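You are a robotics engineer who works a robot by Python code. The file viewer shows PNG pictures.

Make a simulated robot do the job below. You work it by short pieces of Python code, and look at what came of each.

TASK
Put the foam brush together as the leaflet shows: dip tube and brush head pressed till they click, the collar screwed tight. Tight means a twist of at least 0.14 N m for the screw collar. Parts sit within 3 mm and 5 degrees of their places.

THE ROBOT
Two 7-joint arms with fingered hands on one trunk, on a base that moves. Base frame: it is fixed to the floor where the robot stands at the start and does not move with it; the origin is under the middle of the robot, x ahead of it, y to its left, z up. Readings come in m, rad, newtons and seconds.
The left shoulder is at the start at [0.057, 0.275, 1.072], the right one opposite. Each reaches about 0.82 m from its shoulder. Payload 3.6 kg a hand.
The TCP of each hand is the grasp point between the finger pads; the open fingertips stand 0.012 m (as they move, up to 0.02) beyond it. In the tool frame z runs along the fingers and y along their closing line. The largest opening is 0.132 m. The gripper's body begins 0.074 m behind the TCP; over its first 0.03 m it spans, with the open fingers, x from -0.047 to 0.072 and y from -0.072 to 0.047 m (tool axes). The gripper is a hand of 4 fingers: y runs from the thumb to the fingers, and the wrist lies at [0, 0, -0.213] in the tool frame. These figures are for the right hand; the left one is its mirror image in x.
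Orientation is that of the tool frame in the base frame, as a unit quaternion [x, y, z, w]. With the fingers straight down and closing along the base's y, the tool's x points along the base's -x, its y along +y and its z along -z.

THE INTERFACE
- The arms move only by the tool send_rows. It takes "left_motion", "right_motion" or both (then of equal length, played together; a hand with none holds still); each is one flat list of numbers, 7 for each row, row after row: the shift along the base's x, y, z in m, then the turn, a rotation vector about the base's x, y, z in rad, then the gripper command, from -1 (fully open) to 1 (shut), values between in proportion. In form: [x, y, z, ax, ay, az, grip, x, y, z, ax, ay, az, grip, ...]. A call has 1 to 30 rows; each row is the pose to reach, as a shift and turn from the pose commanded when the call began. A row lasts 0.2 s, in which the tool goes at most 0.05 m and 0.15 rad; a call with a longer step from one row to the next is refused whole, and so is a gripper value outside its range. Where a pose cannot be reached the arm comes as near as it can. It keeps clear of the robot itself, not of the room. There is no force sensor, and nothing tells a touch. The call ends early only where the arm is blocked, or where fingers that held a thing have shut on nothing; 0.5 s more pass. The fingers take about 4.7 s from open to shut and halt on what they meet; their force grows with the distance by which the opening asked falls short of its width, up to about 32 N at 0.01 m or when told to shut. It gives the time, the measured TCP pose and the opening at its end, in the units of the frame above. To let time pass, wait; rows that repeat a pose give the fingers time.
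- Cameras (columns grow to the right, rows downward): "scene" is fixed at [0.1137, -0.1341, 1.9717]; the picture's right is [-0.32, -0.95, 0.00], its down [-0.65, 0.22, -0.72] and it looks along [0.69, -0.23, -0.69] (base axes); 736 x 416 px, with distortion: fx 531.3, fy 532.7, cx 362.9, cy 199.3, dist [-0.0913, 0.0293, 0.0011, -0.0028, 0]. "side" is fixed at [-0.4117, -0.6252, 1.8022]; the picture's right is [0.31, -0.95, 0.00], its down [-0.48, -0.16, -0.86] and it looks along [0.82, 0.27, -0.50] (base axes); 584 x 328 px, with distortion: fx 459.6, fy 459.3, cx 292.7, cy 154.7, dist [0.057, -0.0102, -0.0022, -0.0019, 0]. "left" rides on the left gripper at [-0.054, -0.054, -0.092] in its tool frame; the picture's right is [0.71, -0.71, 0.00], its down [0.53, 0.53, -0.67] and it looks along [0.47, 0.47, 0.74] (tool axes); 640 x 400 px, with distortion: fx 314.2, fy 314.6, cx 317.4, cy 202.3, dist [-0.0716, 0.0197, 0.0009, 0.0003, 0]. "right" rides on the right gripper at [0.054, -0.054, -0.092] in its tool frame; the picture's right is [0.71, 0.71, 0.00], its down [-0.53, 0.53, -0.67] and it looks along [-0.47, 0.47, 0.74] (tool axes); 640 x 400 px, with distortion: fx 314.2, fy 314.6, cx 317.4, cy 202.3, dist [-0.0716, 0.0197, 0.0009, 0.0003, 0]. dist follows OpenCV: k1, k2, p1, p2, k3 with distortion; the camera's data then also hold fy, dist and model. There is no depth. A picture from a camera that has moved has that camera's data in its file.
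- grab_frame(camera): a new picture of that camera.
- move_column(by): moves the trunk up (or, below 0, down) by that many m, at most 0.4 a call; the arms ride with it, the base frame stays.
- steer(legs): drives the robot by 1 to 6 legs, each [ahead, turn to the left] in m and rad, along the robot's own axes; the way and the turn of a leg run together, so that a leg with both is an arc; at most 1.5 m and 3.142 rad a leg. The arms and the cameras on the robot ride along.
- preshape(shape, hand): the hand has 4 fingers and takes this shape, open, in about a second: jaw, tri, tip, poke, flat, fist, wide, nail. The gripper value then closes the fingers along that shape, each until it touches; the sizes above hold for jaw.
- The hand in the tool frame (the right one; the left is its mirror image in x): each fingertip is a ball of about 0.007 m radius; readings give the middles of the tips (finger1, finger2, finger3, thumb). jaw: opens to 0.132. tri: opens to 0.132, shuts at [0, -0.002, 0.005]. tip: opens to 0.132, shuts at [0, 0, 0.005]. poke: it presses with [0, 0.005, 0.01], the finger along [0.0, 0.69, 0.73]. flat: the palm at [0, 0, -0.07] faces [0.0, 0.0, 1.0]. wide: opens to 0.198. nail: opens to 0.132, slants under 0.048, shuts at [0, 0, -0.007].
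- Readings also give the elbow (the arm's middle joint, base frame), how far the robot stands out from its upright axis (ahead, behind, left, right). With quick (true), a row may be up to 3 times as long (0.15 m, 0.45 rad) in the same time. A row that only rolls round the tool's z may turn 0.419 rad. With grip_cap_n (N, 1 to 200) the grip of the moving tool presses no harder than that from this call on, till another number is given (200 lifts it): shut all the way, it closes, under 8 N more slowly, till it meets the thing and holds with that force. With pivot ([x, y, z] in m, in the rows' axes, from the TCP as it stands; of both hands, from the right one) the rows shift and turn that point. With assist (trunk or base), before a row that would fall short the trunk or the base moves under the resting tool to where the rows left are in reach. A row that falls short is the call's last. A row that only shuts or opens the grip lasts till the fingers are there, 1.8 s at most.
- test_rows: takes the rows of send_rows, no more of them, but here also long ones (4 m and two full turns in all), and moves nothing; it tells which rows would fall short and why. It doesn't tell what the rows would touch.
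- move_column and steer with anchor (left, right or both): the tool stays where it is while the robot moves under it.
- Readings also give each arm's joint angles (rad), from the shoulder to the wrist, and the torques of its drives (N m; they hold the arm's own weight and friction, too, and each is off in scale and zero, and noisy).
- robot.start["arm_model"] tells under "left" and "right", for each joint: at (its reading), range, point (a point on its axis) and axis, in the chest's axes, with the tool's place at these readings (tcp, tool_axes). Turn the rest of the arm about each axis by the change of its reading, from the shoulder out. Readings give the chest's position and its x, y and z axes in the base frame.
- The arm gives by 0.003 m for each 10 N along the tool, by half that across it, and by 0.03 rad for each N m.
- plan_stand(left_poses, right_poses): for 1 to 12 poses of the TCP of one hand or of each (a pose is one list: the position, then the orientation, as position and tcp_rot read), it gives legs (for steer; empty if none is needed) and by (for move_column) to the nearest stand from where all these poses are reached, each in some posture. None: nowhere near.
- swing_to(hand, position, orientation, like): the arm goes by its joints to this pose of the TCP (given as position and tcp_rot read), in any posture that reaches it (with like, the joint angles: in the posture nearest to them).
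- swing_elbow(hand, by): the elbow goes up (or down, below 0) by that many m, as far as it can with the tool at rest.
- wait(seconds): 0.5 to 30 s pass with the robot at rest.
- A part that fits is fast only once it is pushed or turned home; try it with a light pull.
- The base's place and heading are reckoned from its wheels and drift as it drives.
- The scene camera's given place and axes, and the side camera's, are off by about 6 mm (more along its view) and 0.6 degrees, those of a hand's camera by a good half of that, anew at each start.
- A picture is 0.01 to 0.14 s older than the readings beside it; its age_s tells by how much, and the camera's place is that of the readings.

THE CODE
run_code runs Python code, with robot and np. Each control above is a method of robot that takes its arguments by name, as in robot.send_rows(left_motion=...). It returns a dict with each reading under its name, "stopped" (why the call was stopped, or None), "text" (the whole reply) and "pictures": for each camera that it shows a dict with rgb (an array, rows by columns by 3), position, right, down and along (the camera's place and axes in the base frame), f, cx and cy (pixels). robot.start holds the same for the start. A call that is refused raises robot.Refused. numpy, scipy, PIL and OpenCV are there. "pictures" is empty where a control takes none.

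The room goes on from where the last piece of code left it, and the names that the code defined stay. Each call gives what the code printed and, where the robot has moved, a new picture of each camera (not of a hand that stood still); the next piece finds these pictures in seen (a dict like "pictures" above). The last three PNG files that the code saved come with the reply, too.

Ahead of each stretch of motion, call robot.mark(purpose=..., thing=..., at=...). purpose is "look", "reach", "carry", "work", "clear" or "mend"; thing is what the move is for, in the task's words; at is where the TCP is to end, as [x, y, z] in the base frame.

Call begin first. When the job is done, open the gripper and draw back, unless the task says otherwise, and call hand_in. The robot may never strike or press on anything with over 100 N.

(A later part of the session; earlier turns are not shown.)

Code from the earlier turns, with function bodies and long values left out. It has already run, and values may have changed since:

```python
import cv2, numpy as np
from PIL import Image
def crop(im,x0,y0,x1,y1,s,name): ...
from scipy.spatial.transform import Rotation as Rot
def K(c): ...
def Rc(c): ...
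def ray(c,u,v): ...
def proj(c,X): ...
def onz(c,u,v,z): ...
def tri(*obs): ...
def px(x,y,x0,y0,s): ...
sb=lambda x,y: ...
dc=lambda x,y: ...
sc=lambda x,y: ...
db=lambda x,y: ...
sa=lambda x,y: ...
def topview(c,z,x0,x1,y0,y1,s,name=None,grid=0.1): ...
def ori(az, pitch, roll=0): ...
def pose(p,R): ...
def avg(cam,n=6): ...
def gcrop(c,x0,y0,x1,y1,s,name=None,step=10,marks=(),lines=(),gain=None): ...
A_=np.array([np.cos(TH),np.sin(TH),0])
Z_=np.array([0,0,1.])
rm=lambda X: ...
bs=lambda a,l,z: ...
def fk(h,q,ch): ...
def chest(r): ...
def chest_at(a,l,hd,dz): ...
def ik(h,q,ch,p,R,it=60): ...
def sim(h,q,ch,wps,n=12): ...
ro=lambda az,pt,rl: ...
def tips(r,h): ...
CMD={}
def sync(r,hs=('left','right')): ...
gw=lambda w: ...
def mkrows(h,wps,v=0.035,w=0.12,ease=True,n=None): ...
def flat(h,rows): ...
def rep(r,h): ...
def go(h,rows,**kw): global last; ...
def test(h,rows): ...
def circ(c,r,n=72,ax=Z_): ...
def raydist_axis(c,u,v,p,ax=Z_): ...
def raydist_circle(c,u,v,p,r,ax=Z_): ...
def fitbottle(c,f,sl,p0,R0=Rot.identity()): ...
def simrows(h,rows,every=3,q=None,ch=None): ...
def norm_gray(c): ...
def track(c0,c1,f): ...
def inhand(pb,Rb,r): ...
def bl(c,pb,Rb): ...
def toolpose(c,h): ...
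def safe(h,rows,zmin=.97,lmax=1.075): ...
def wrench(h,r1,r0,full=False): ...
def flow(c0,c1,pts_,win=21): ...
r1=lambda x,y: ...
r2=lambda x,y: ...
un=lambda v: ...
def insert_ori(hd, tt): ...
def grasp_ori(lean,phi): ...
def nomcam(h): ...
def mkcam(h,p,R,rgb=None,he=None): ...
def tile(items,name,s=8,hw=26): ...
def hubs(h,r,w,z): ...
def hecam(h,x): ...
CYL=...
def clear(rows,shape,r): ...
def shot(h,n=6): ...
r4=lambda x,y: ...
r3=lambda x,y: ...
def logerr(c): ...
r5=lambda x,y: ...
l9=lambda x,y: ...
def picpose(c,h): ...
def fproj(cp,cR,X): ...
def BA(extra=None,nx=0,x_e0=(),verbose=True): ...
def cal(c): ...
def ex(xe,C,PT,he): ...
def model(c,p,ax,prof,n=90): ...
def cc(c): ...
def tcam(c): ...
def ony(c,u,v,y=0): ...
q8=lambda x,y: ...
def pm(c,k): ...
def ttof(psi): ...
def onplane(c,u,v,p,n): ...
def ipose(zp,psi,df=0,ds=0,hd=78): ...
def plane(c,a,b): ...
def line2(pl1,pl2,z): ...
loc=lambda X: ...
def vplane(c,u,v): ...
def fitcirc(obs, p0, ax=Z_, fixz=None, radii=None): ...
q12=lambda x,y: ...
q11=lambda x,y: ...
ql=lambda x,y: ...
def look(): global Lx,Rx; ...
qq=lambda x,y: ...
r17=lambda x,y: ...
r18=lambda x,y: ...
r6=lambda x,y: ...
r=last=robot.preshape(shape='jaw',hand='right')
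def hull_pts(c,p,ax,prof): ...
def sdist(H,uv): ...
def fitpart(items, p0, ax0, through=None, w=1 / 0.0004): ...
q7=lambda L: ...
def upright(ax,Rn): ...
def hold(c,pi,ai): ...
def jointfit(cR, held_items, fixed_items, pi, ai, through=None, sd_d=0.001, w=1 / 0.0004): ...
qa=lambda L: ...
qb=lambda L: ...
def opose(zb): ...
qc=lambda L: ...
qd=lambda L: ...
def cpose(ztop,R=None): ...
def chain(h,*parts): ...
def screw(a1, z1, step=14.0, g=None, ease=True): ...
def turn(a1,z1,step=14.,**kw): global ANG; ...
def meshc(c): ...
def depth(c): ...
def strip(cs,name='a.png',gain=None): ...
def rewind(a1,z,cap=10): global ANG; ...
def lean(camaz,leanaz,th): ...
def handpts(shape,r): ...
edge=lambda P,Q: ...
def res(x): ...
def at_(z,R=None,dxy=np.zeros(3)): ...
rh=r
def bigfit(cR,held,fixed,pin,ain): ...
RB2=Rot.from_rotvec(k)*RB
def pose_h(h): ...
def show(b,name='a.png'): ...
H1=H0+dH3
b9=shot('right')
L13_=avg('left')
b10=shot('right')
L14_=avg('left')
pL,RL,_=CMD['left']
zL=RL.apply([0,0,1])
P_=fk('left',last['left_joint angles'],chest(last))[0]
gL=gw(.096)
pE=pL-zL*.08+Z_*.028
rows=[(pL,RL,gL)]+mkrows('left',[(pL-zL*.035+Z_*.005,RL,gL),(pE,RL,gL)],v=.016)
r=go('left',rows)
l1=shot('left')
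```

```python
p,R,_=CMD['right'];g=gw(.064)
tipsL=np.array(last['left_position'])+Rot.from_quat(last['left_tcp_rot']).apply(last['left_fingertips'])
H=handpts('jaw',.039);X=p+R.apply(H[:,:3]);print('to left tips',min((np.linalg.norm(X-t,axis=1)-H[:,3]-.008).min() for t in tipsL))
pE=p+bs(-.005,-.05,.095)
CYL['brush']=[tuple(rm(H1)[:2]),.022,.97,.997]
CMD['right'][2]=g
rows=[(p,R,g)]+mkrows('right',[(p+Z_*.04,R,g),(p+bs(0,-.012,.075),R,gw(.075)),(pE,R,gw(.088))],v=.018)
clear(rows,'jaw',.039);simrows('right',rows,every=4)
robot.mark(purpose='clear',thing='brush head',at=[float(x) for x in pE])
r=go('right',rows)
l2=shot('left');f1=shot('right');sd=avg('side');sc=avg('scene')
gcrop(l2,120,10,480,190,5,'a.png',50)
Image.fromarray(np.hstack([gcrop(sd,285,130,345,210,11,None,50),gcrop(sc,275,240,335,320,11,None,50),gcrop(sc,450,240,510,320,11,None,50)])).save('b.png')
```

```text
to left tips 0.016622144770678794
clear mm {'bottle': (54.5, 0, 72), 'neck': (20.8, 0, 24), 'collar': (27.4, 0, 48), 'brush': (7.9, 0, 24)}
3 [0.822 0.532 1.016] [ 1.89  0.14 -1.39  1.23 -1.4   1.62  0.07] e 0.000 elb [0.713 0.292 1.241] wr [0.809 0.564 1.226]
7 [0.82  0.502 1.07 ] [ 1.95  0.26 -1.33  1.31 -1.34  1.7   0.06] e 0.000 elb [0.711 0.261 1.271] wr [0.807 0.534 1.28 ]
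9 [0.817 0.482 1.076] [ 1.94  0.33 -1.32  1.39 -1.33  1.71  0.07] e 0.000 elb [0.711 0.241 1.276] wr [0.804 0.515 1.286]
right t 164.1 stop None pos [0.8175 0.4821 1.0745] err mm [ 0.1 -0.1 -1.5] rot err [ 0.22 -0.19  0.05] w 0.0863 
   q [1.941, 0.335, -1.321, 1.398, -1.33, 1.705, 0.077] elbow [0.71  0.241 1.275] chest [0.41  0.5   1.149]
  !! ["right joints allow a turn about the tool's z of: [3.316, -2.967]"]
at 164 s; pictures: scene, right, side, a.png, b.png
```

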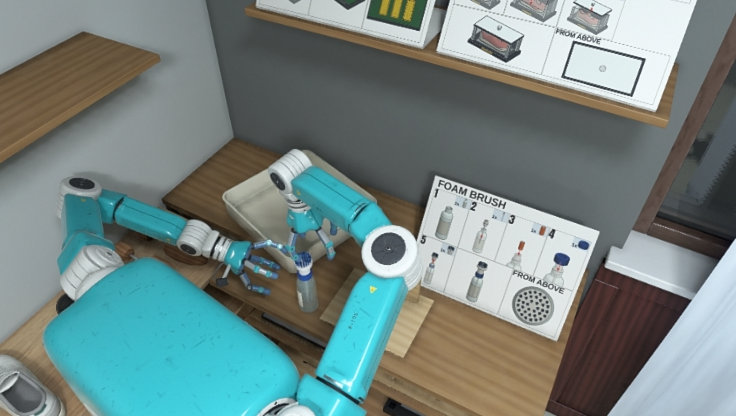

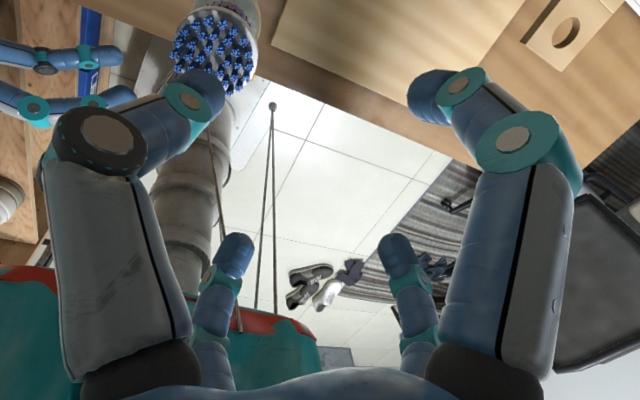

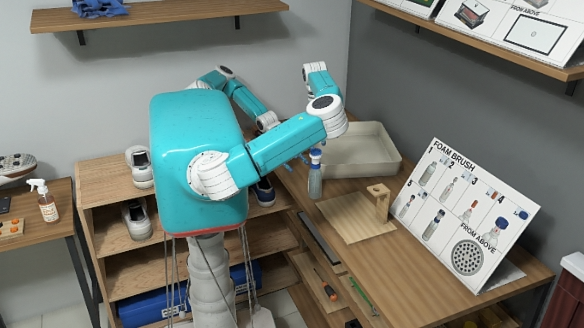

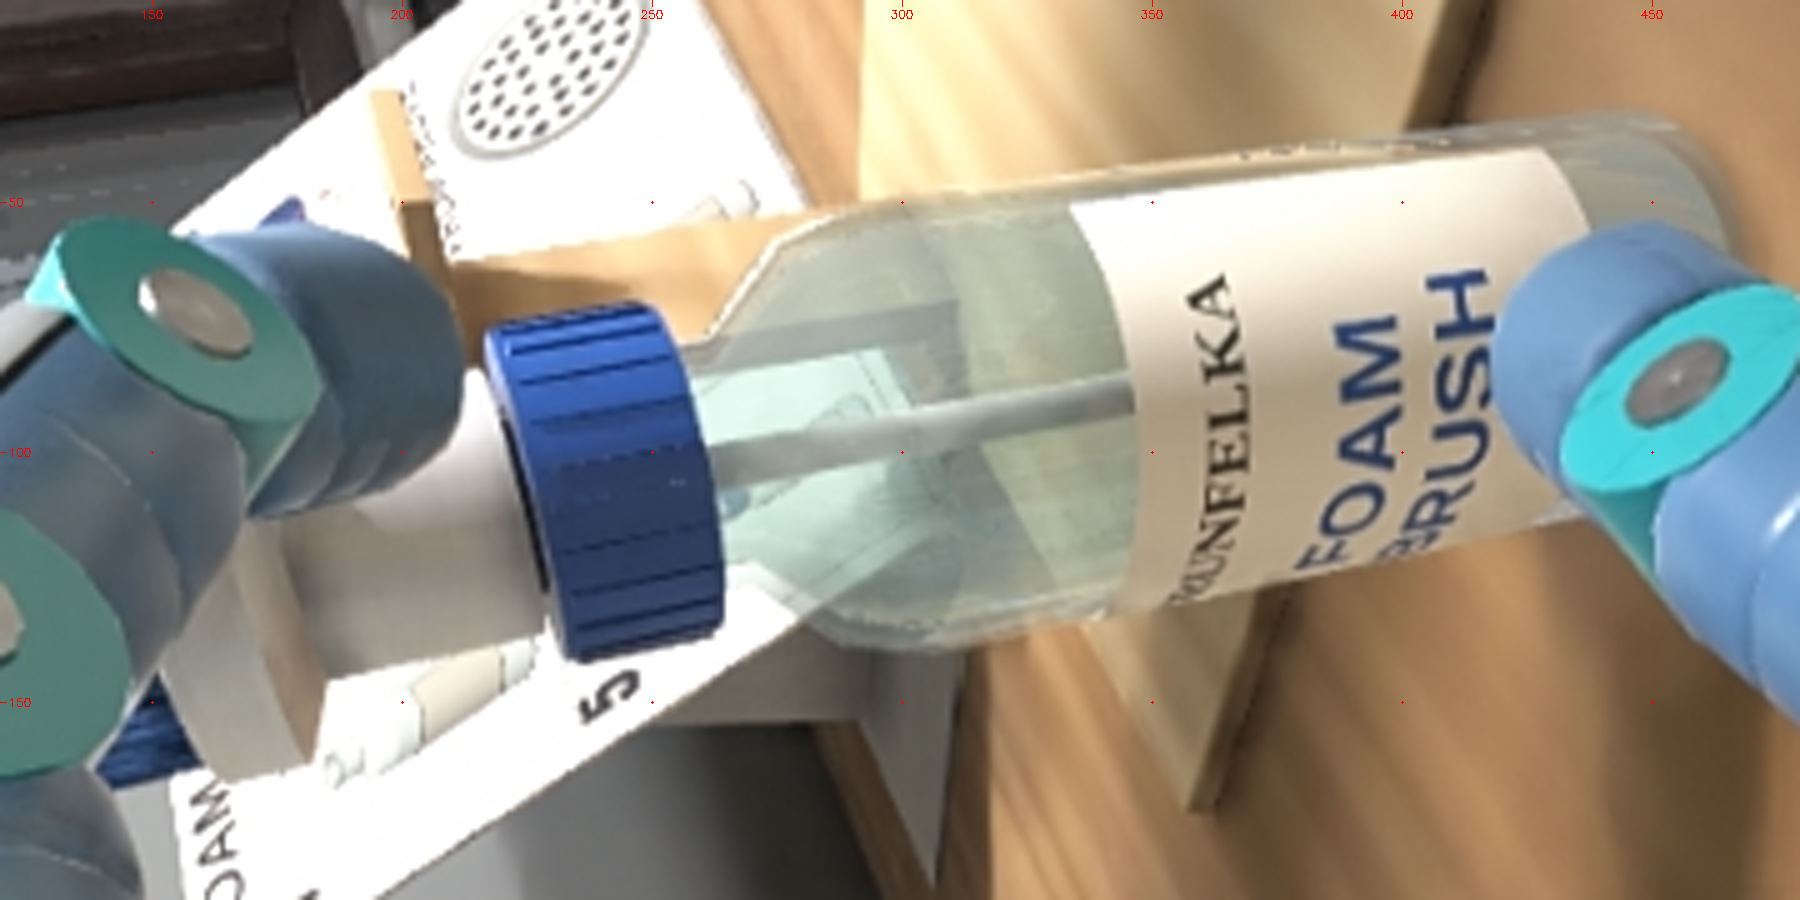

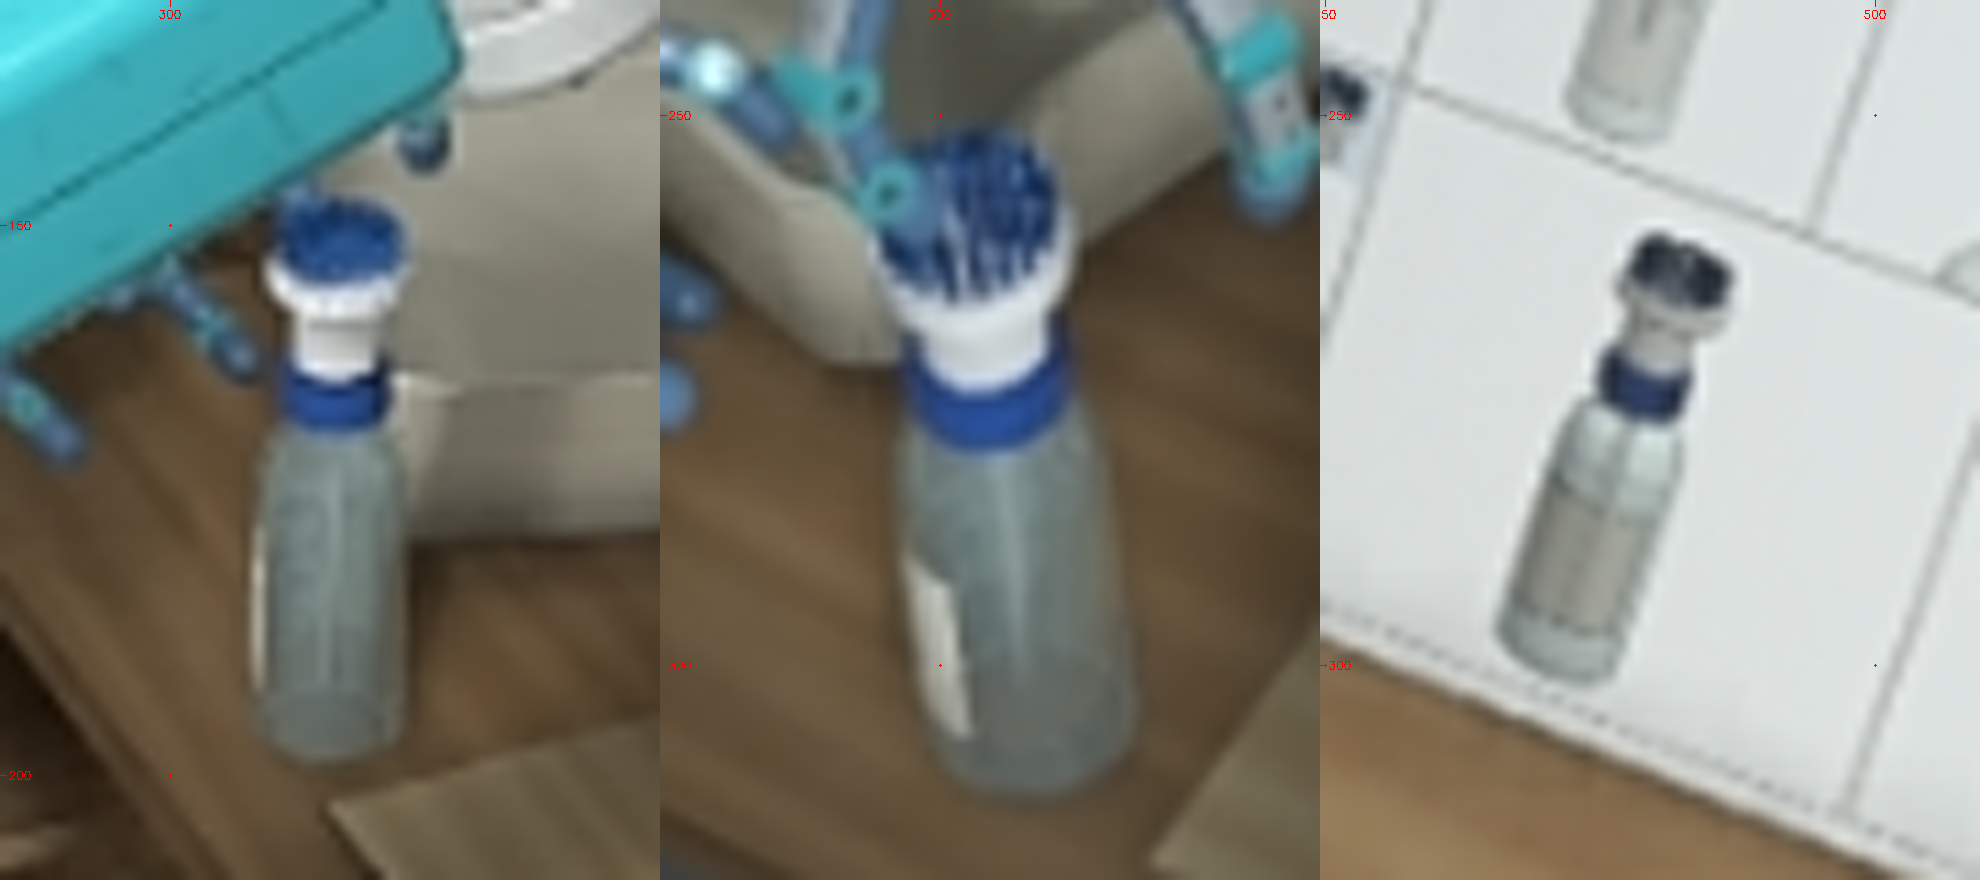

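```python
pl,Rl,gl=CMD['left'];pr,Rr,gr=CMD['right']
el=pl-zL*.035+Z_*.012+A_*.004;er=pr+bs(-.005,-.055,.025)
rl=mkrows('left',[(el,Rl,gl)],n=5);rr=mkrows('right',[(er,Rr,gr)],n=5)
simrows('left',rl,every=5);simrows('right',rr,every=5)
assert safe('left',rl) and len(rl)==len(rr)
robot.mark(purpose='clear',thing='foam brush',at=[float(x) for x in el])
r=robot.send_rows(left_motion=flat('left',rl),right_motion=flat('right',rr));last=r
CMD['left']=list(rl[-1]);CMD['right']=list(rr[-1]);rep(r,'left');rep(r,'right')
sd=avg('side');sc=avg('scene');P0=robot.start['pictures']
Image.fromarray(np.vstack([cv2.resize(np.asarray(x['rgb']),None,fx=1.8,fy=1.8) for x in (P0['scene'],sc)])).save('a.png')
Image.fromarray(np.vstack([cv2.resize(np.asarray(x['rgb']),None,fx=2.2,fy=2.2) for x in (P0['side'],sd)])).save('b.png')
```

```text
4 [0.791 0.636 0.949] [ 0.89  1.54 -1.39  2.36 -2.17 -0.08 -2.15] e 0.000 elb [0.619 1.055 1.165] wr [0.728 0.824 1.028]
4 [0.812 0.427 1.101] [ 1.93  0.51 -1.3   1.54 -1.3   1.74  0.06] e 0.000 elb [0.705 0.187 1.289] wr [0.799 0.46  1.311]
elbow zmin 1.108 lmax 1.055 lmin 1.046 err 0.0001
left t 165.6 stop None pos [0.7916 0.6349 0.9475] err mm [ 1.1 -1.5 -1.8] rot err [-0.06  0.03 -0.13] w 0.0951 
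   q [0.922, 1.536, -1.417, 2.353, -2.166, -0.08, -2.149] elbow [0.621 1.054 1.165] chest [0.41  0.5   1.149]
right t 165.6 stop None pos [0.8132 0.4275 1.1005] err mm [ 0.8  0.2 -0.5] rot err [ 0.22 -0.19  0.05] w 0.0863 
   q [1.929, 0.51, -1.292, 1.545, -1.302, 1.742, 0.059] elbow [0.7   0.186 1.293] chest [0.41  0.5   1.149]
at 166 s; pictures: scene, right, left, side, a.png, b.png
```

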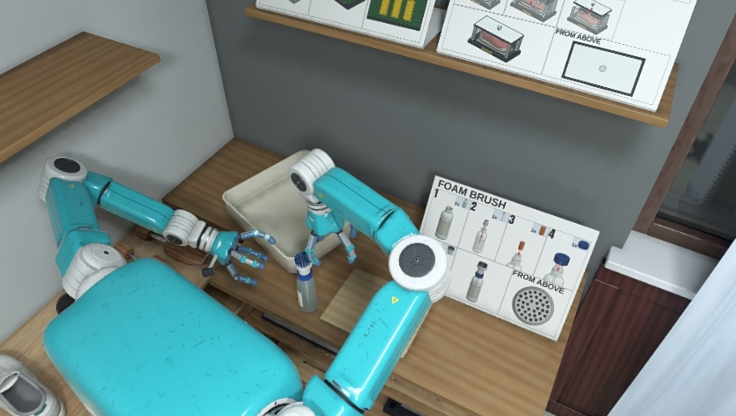

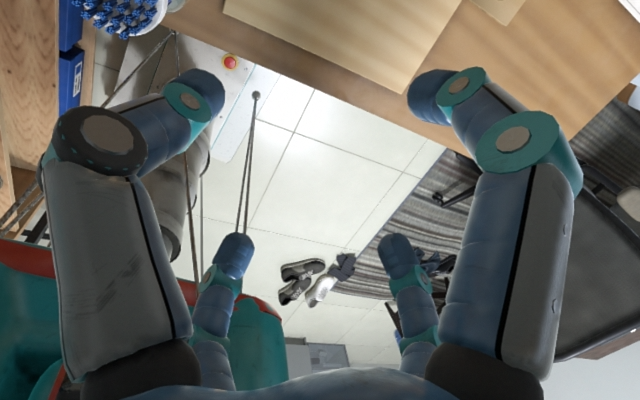

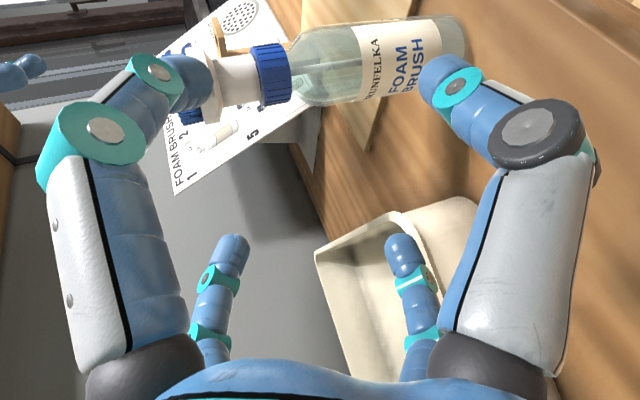

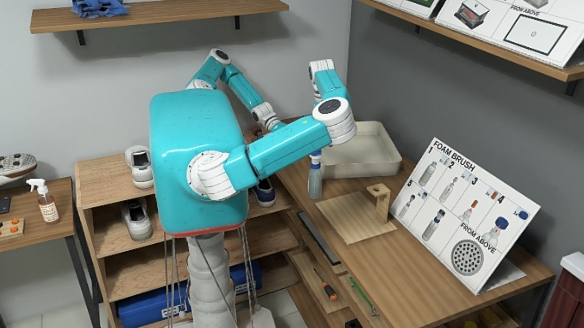

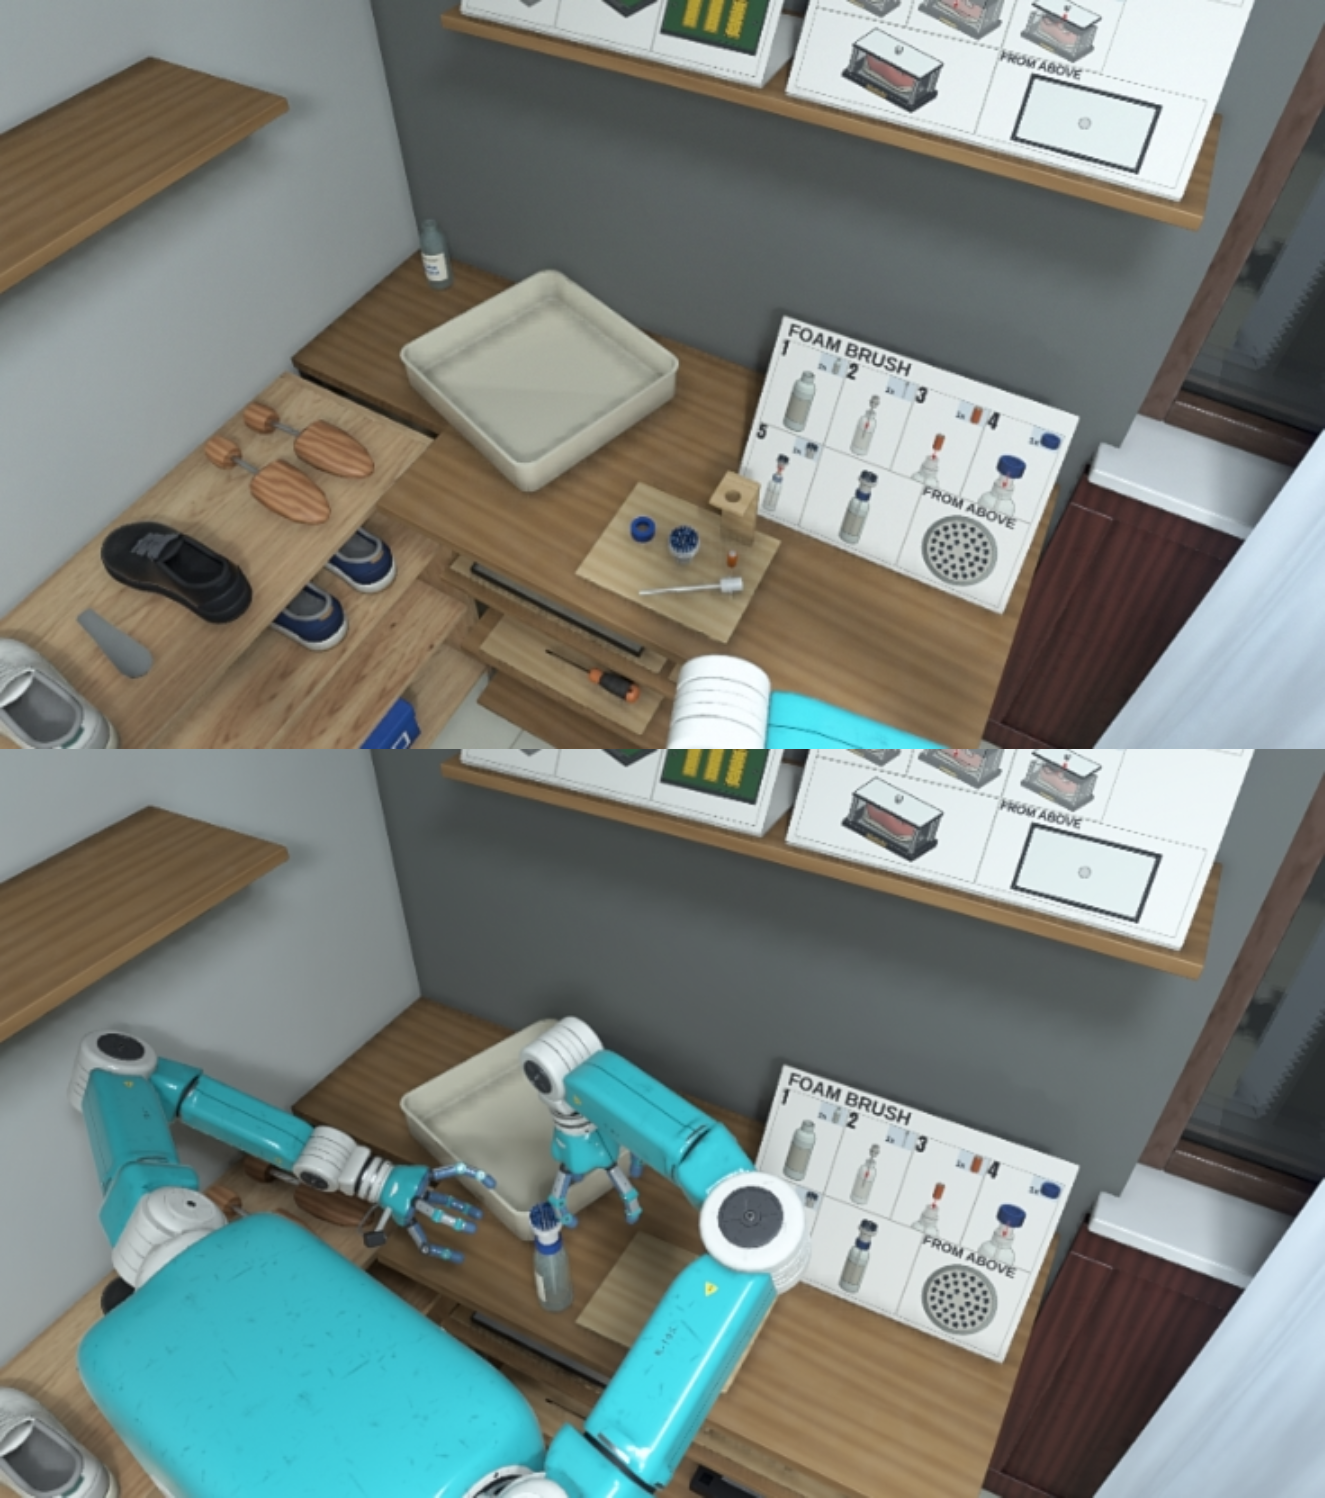

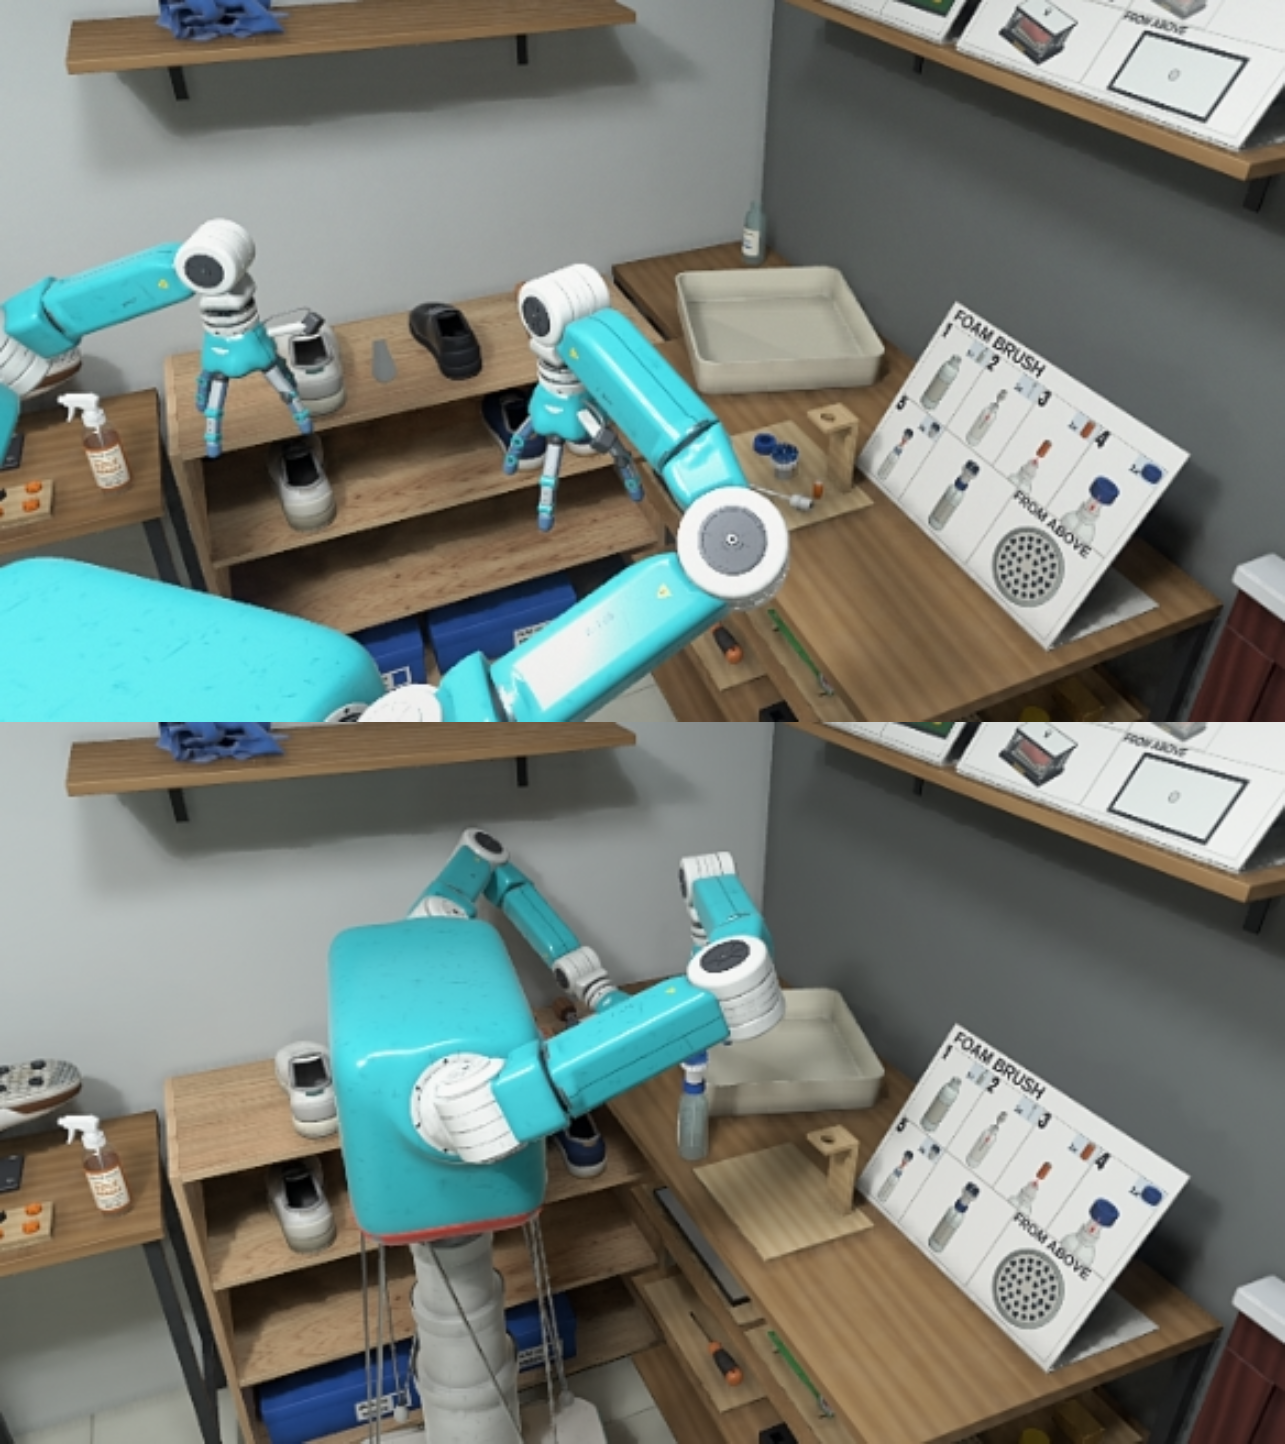

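Request:
hand_in()

```text
Handed in.
```

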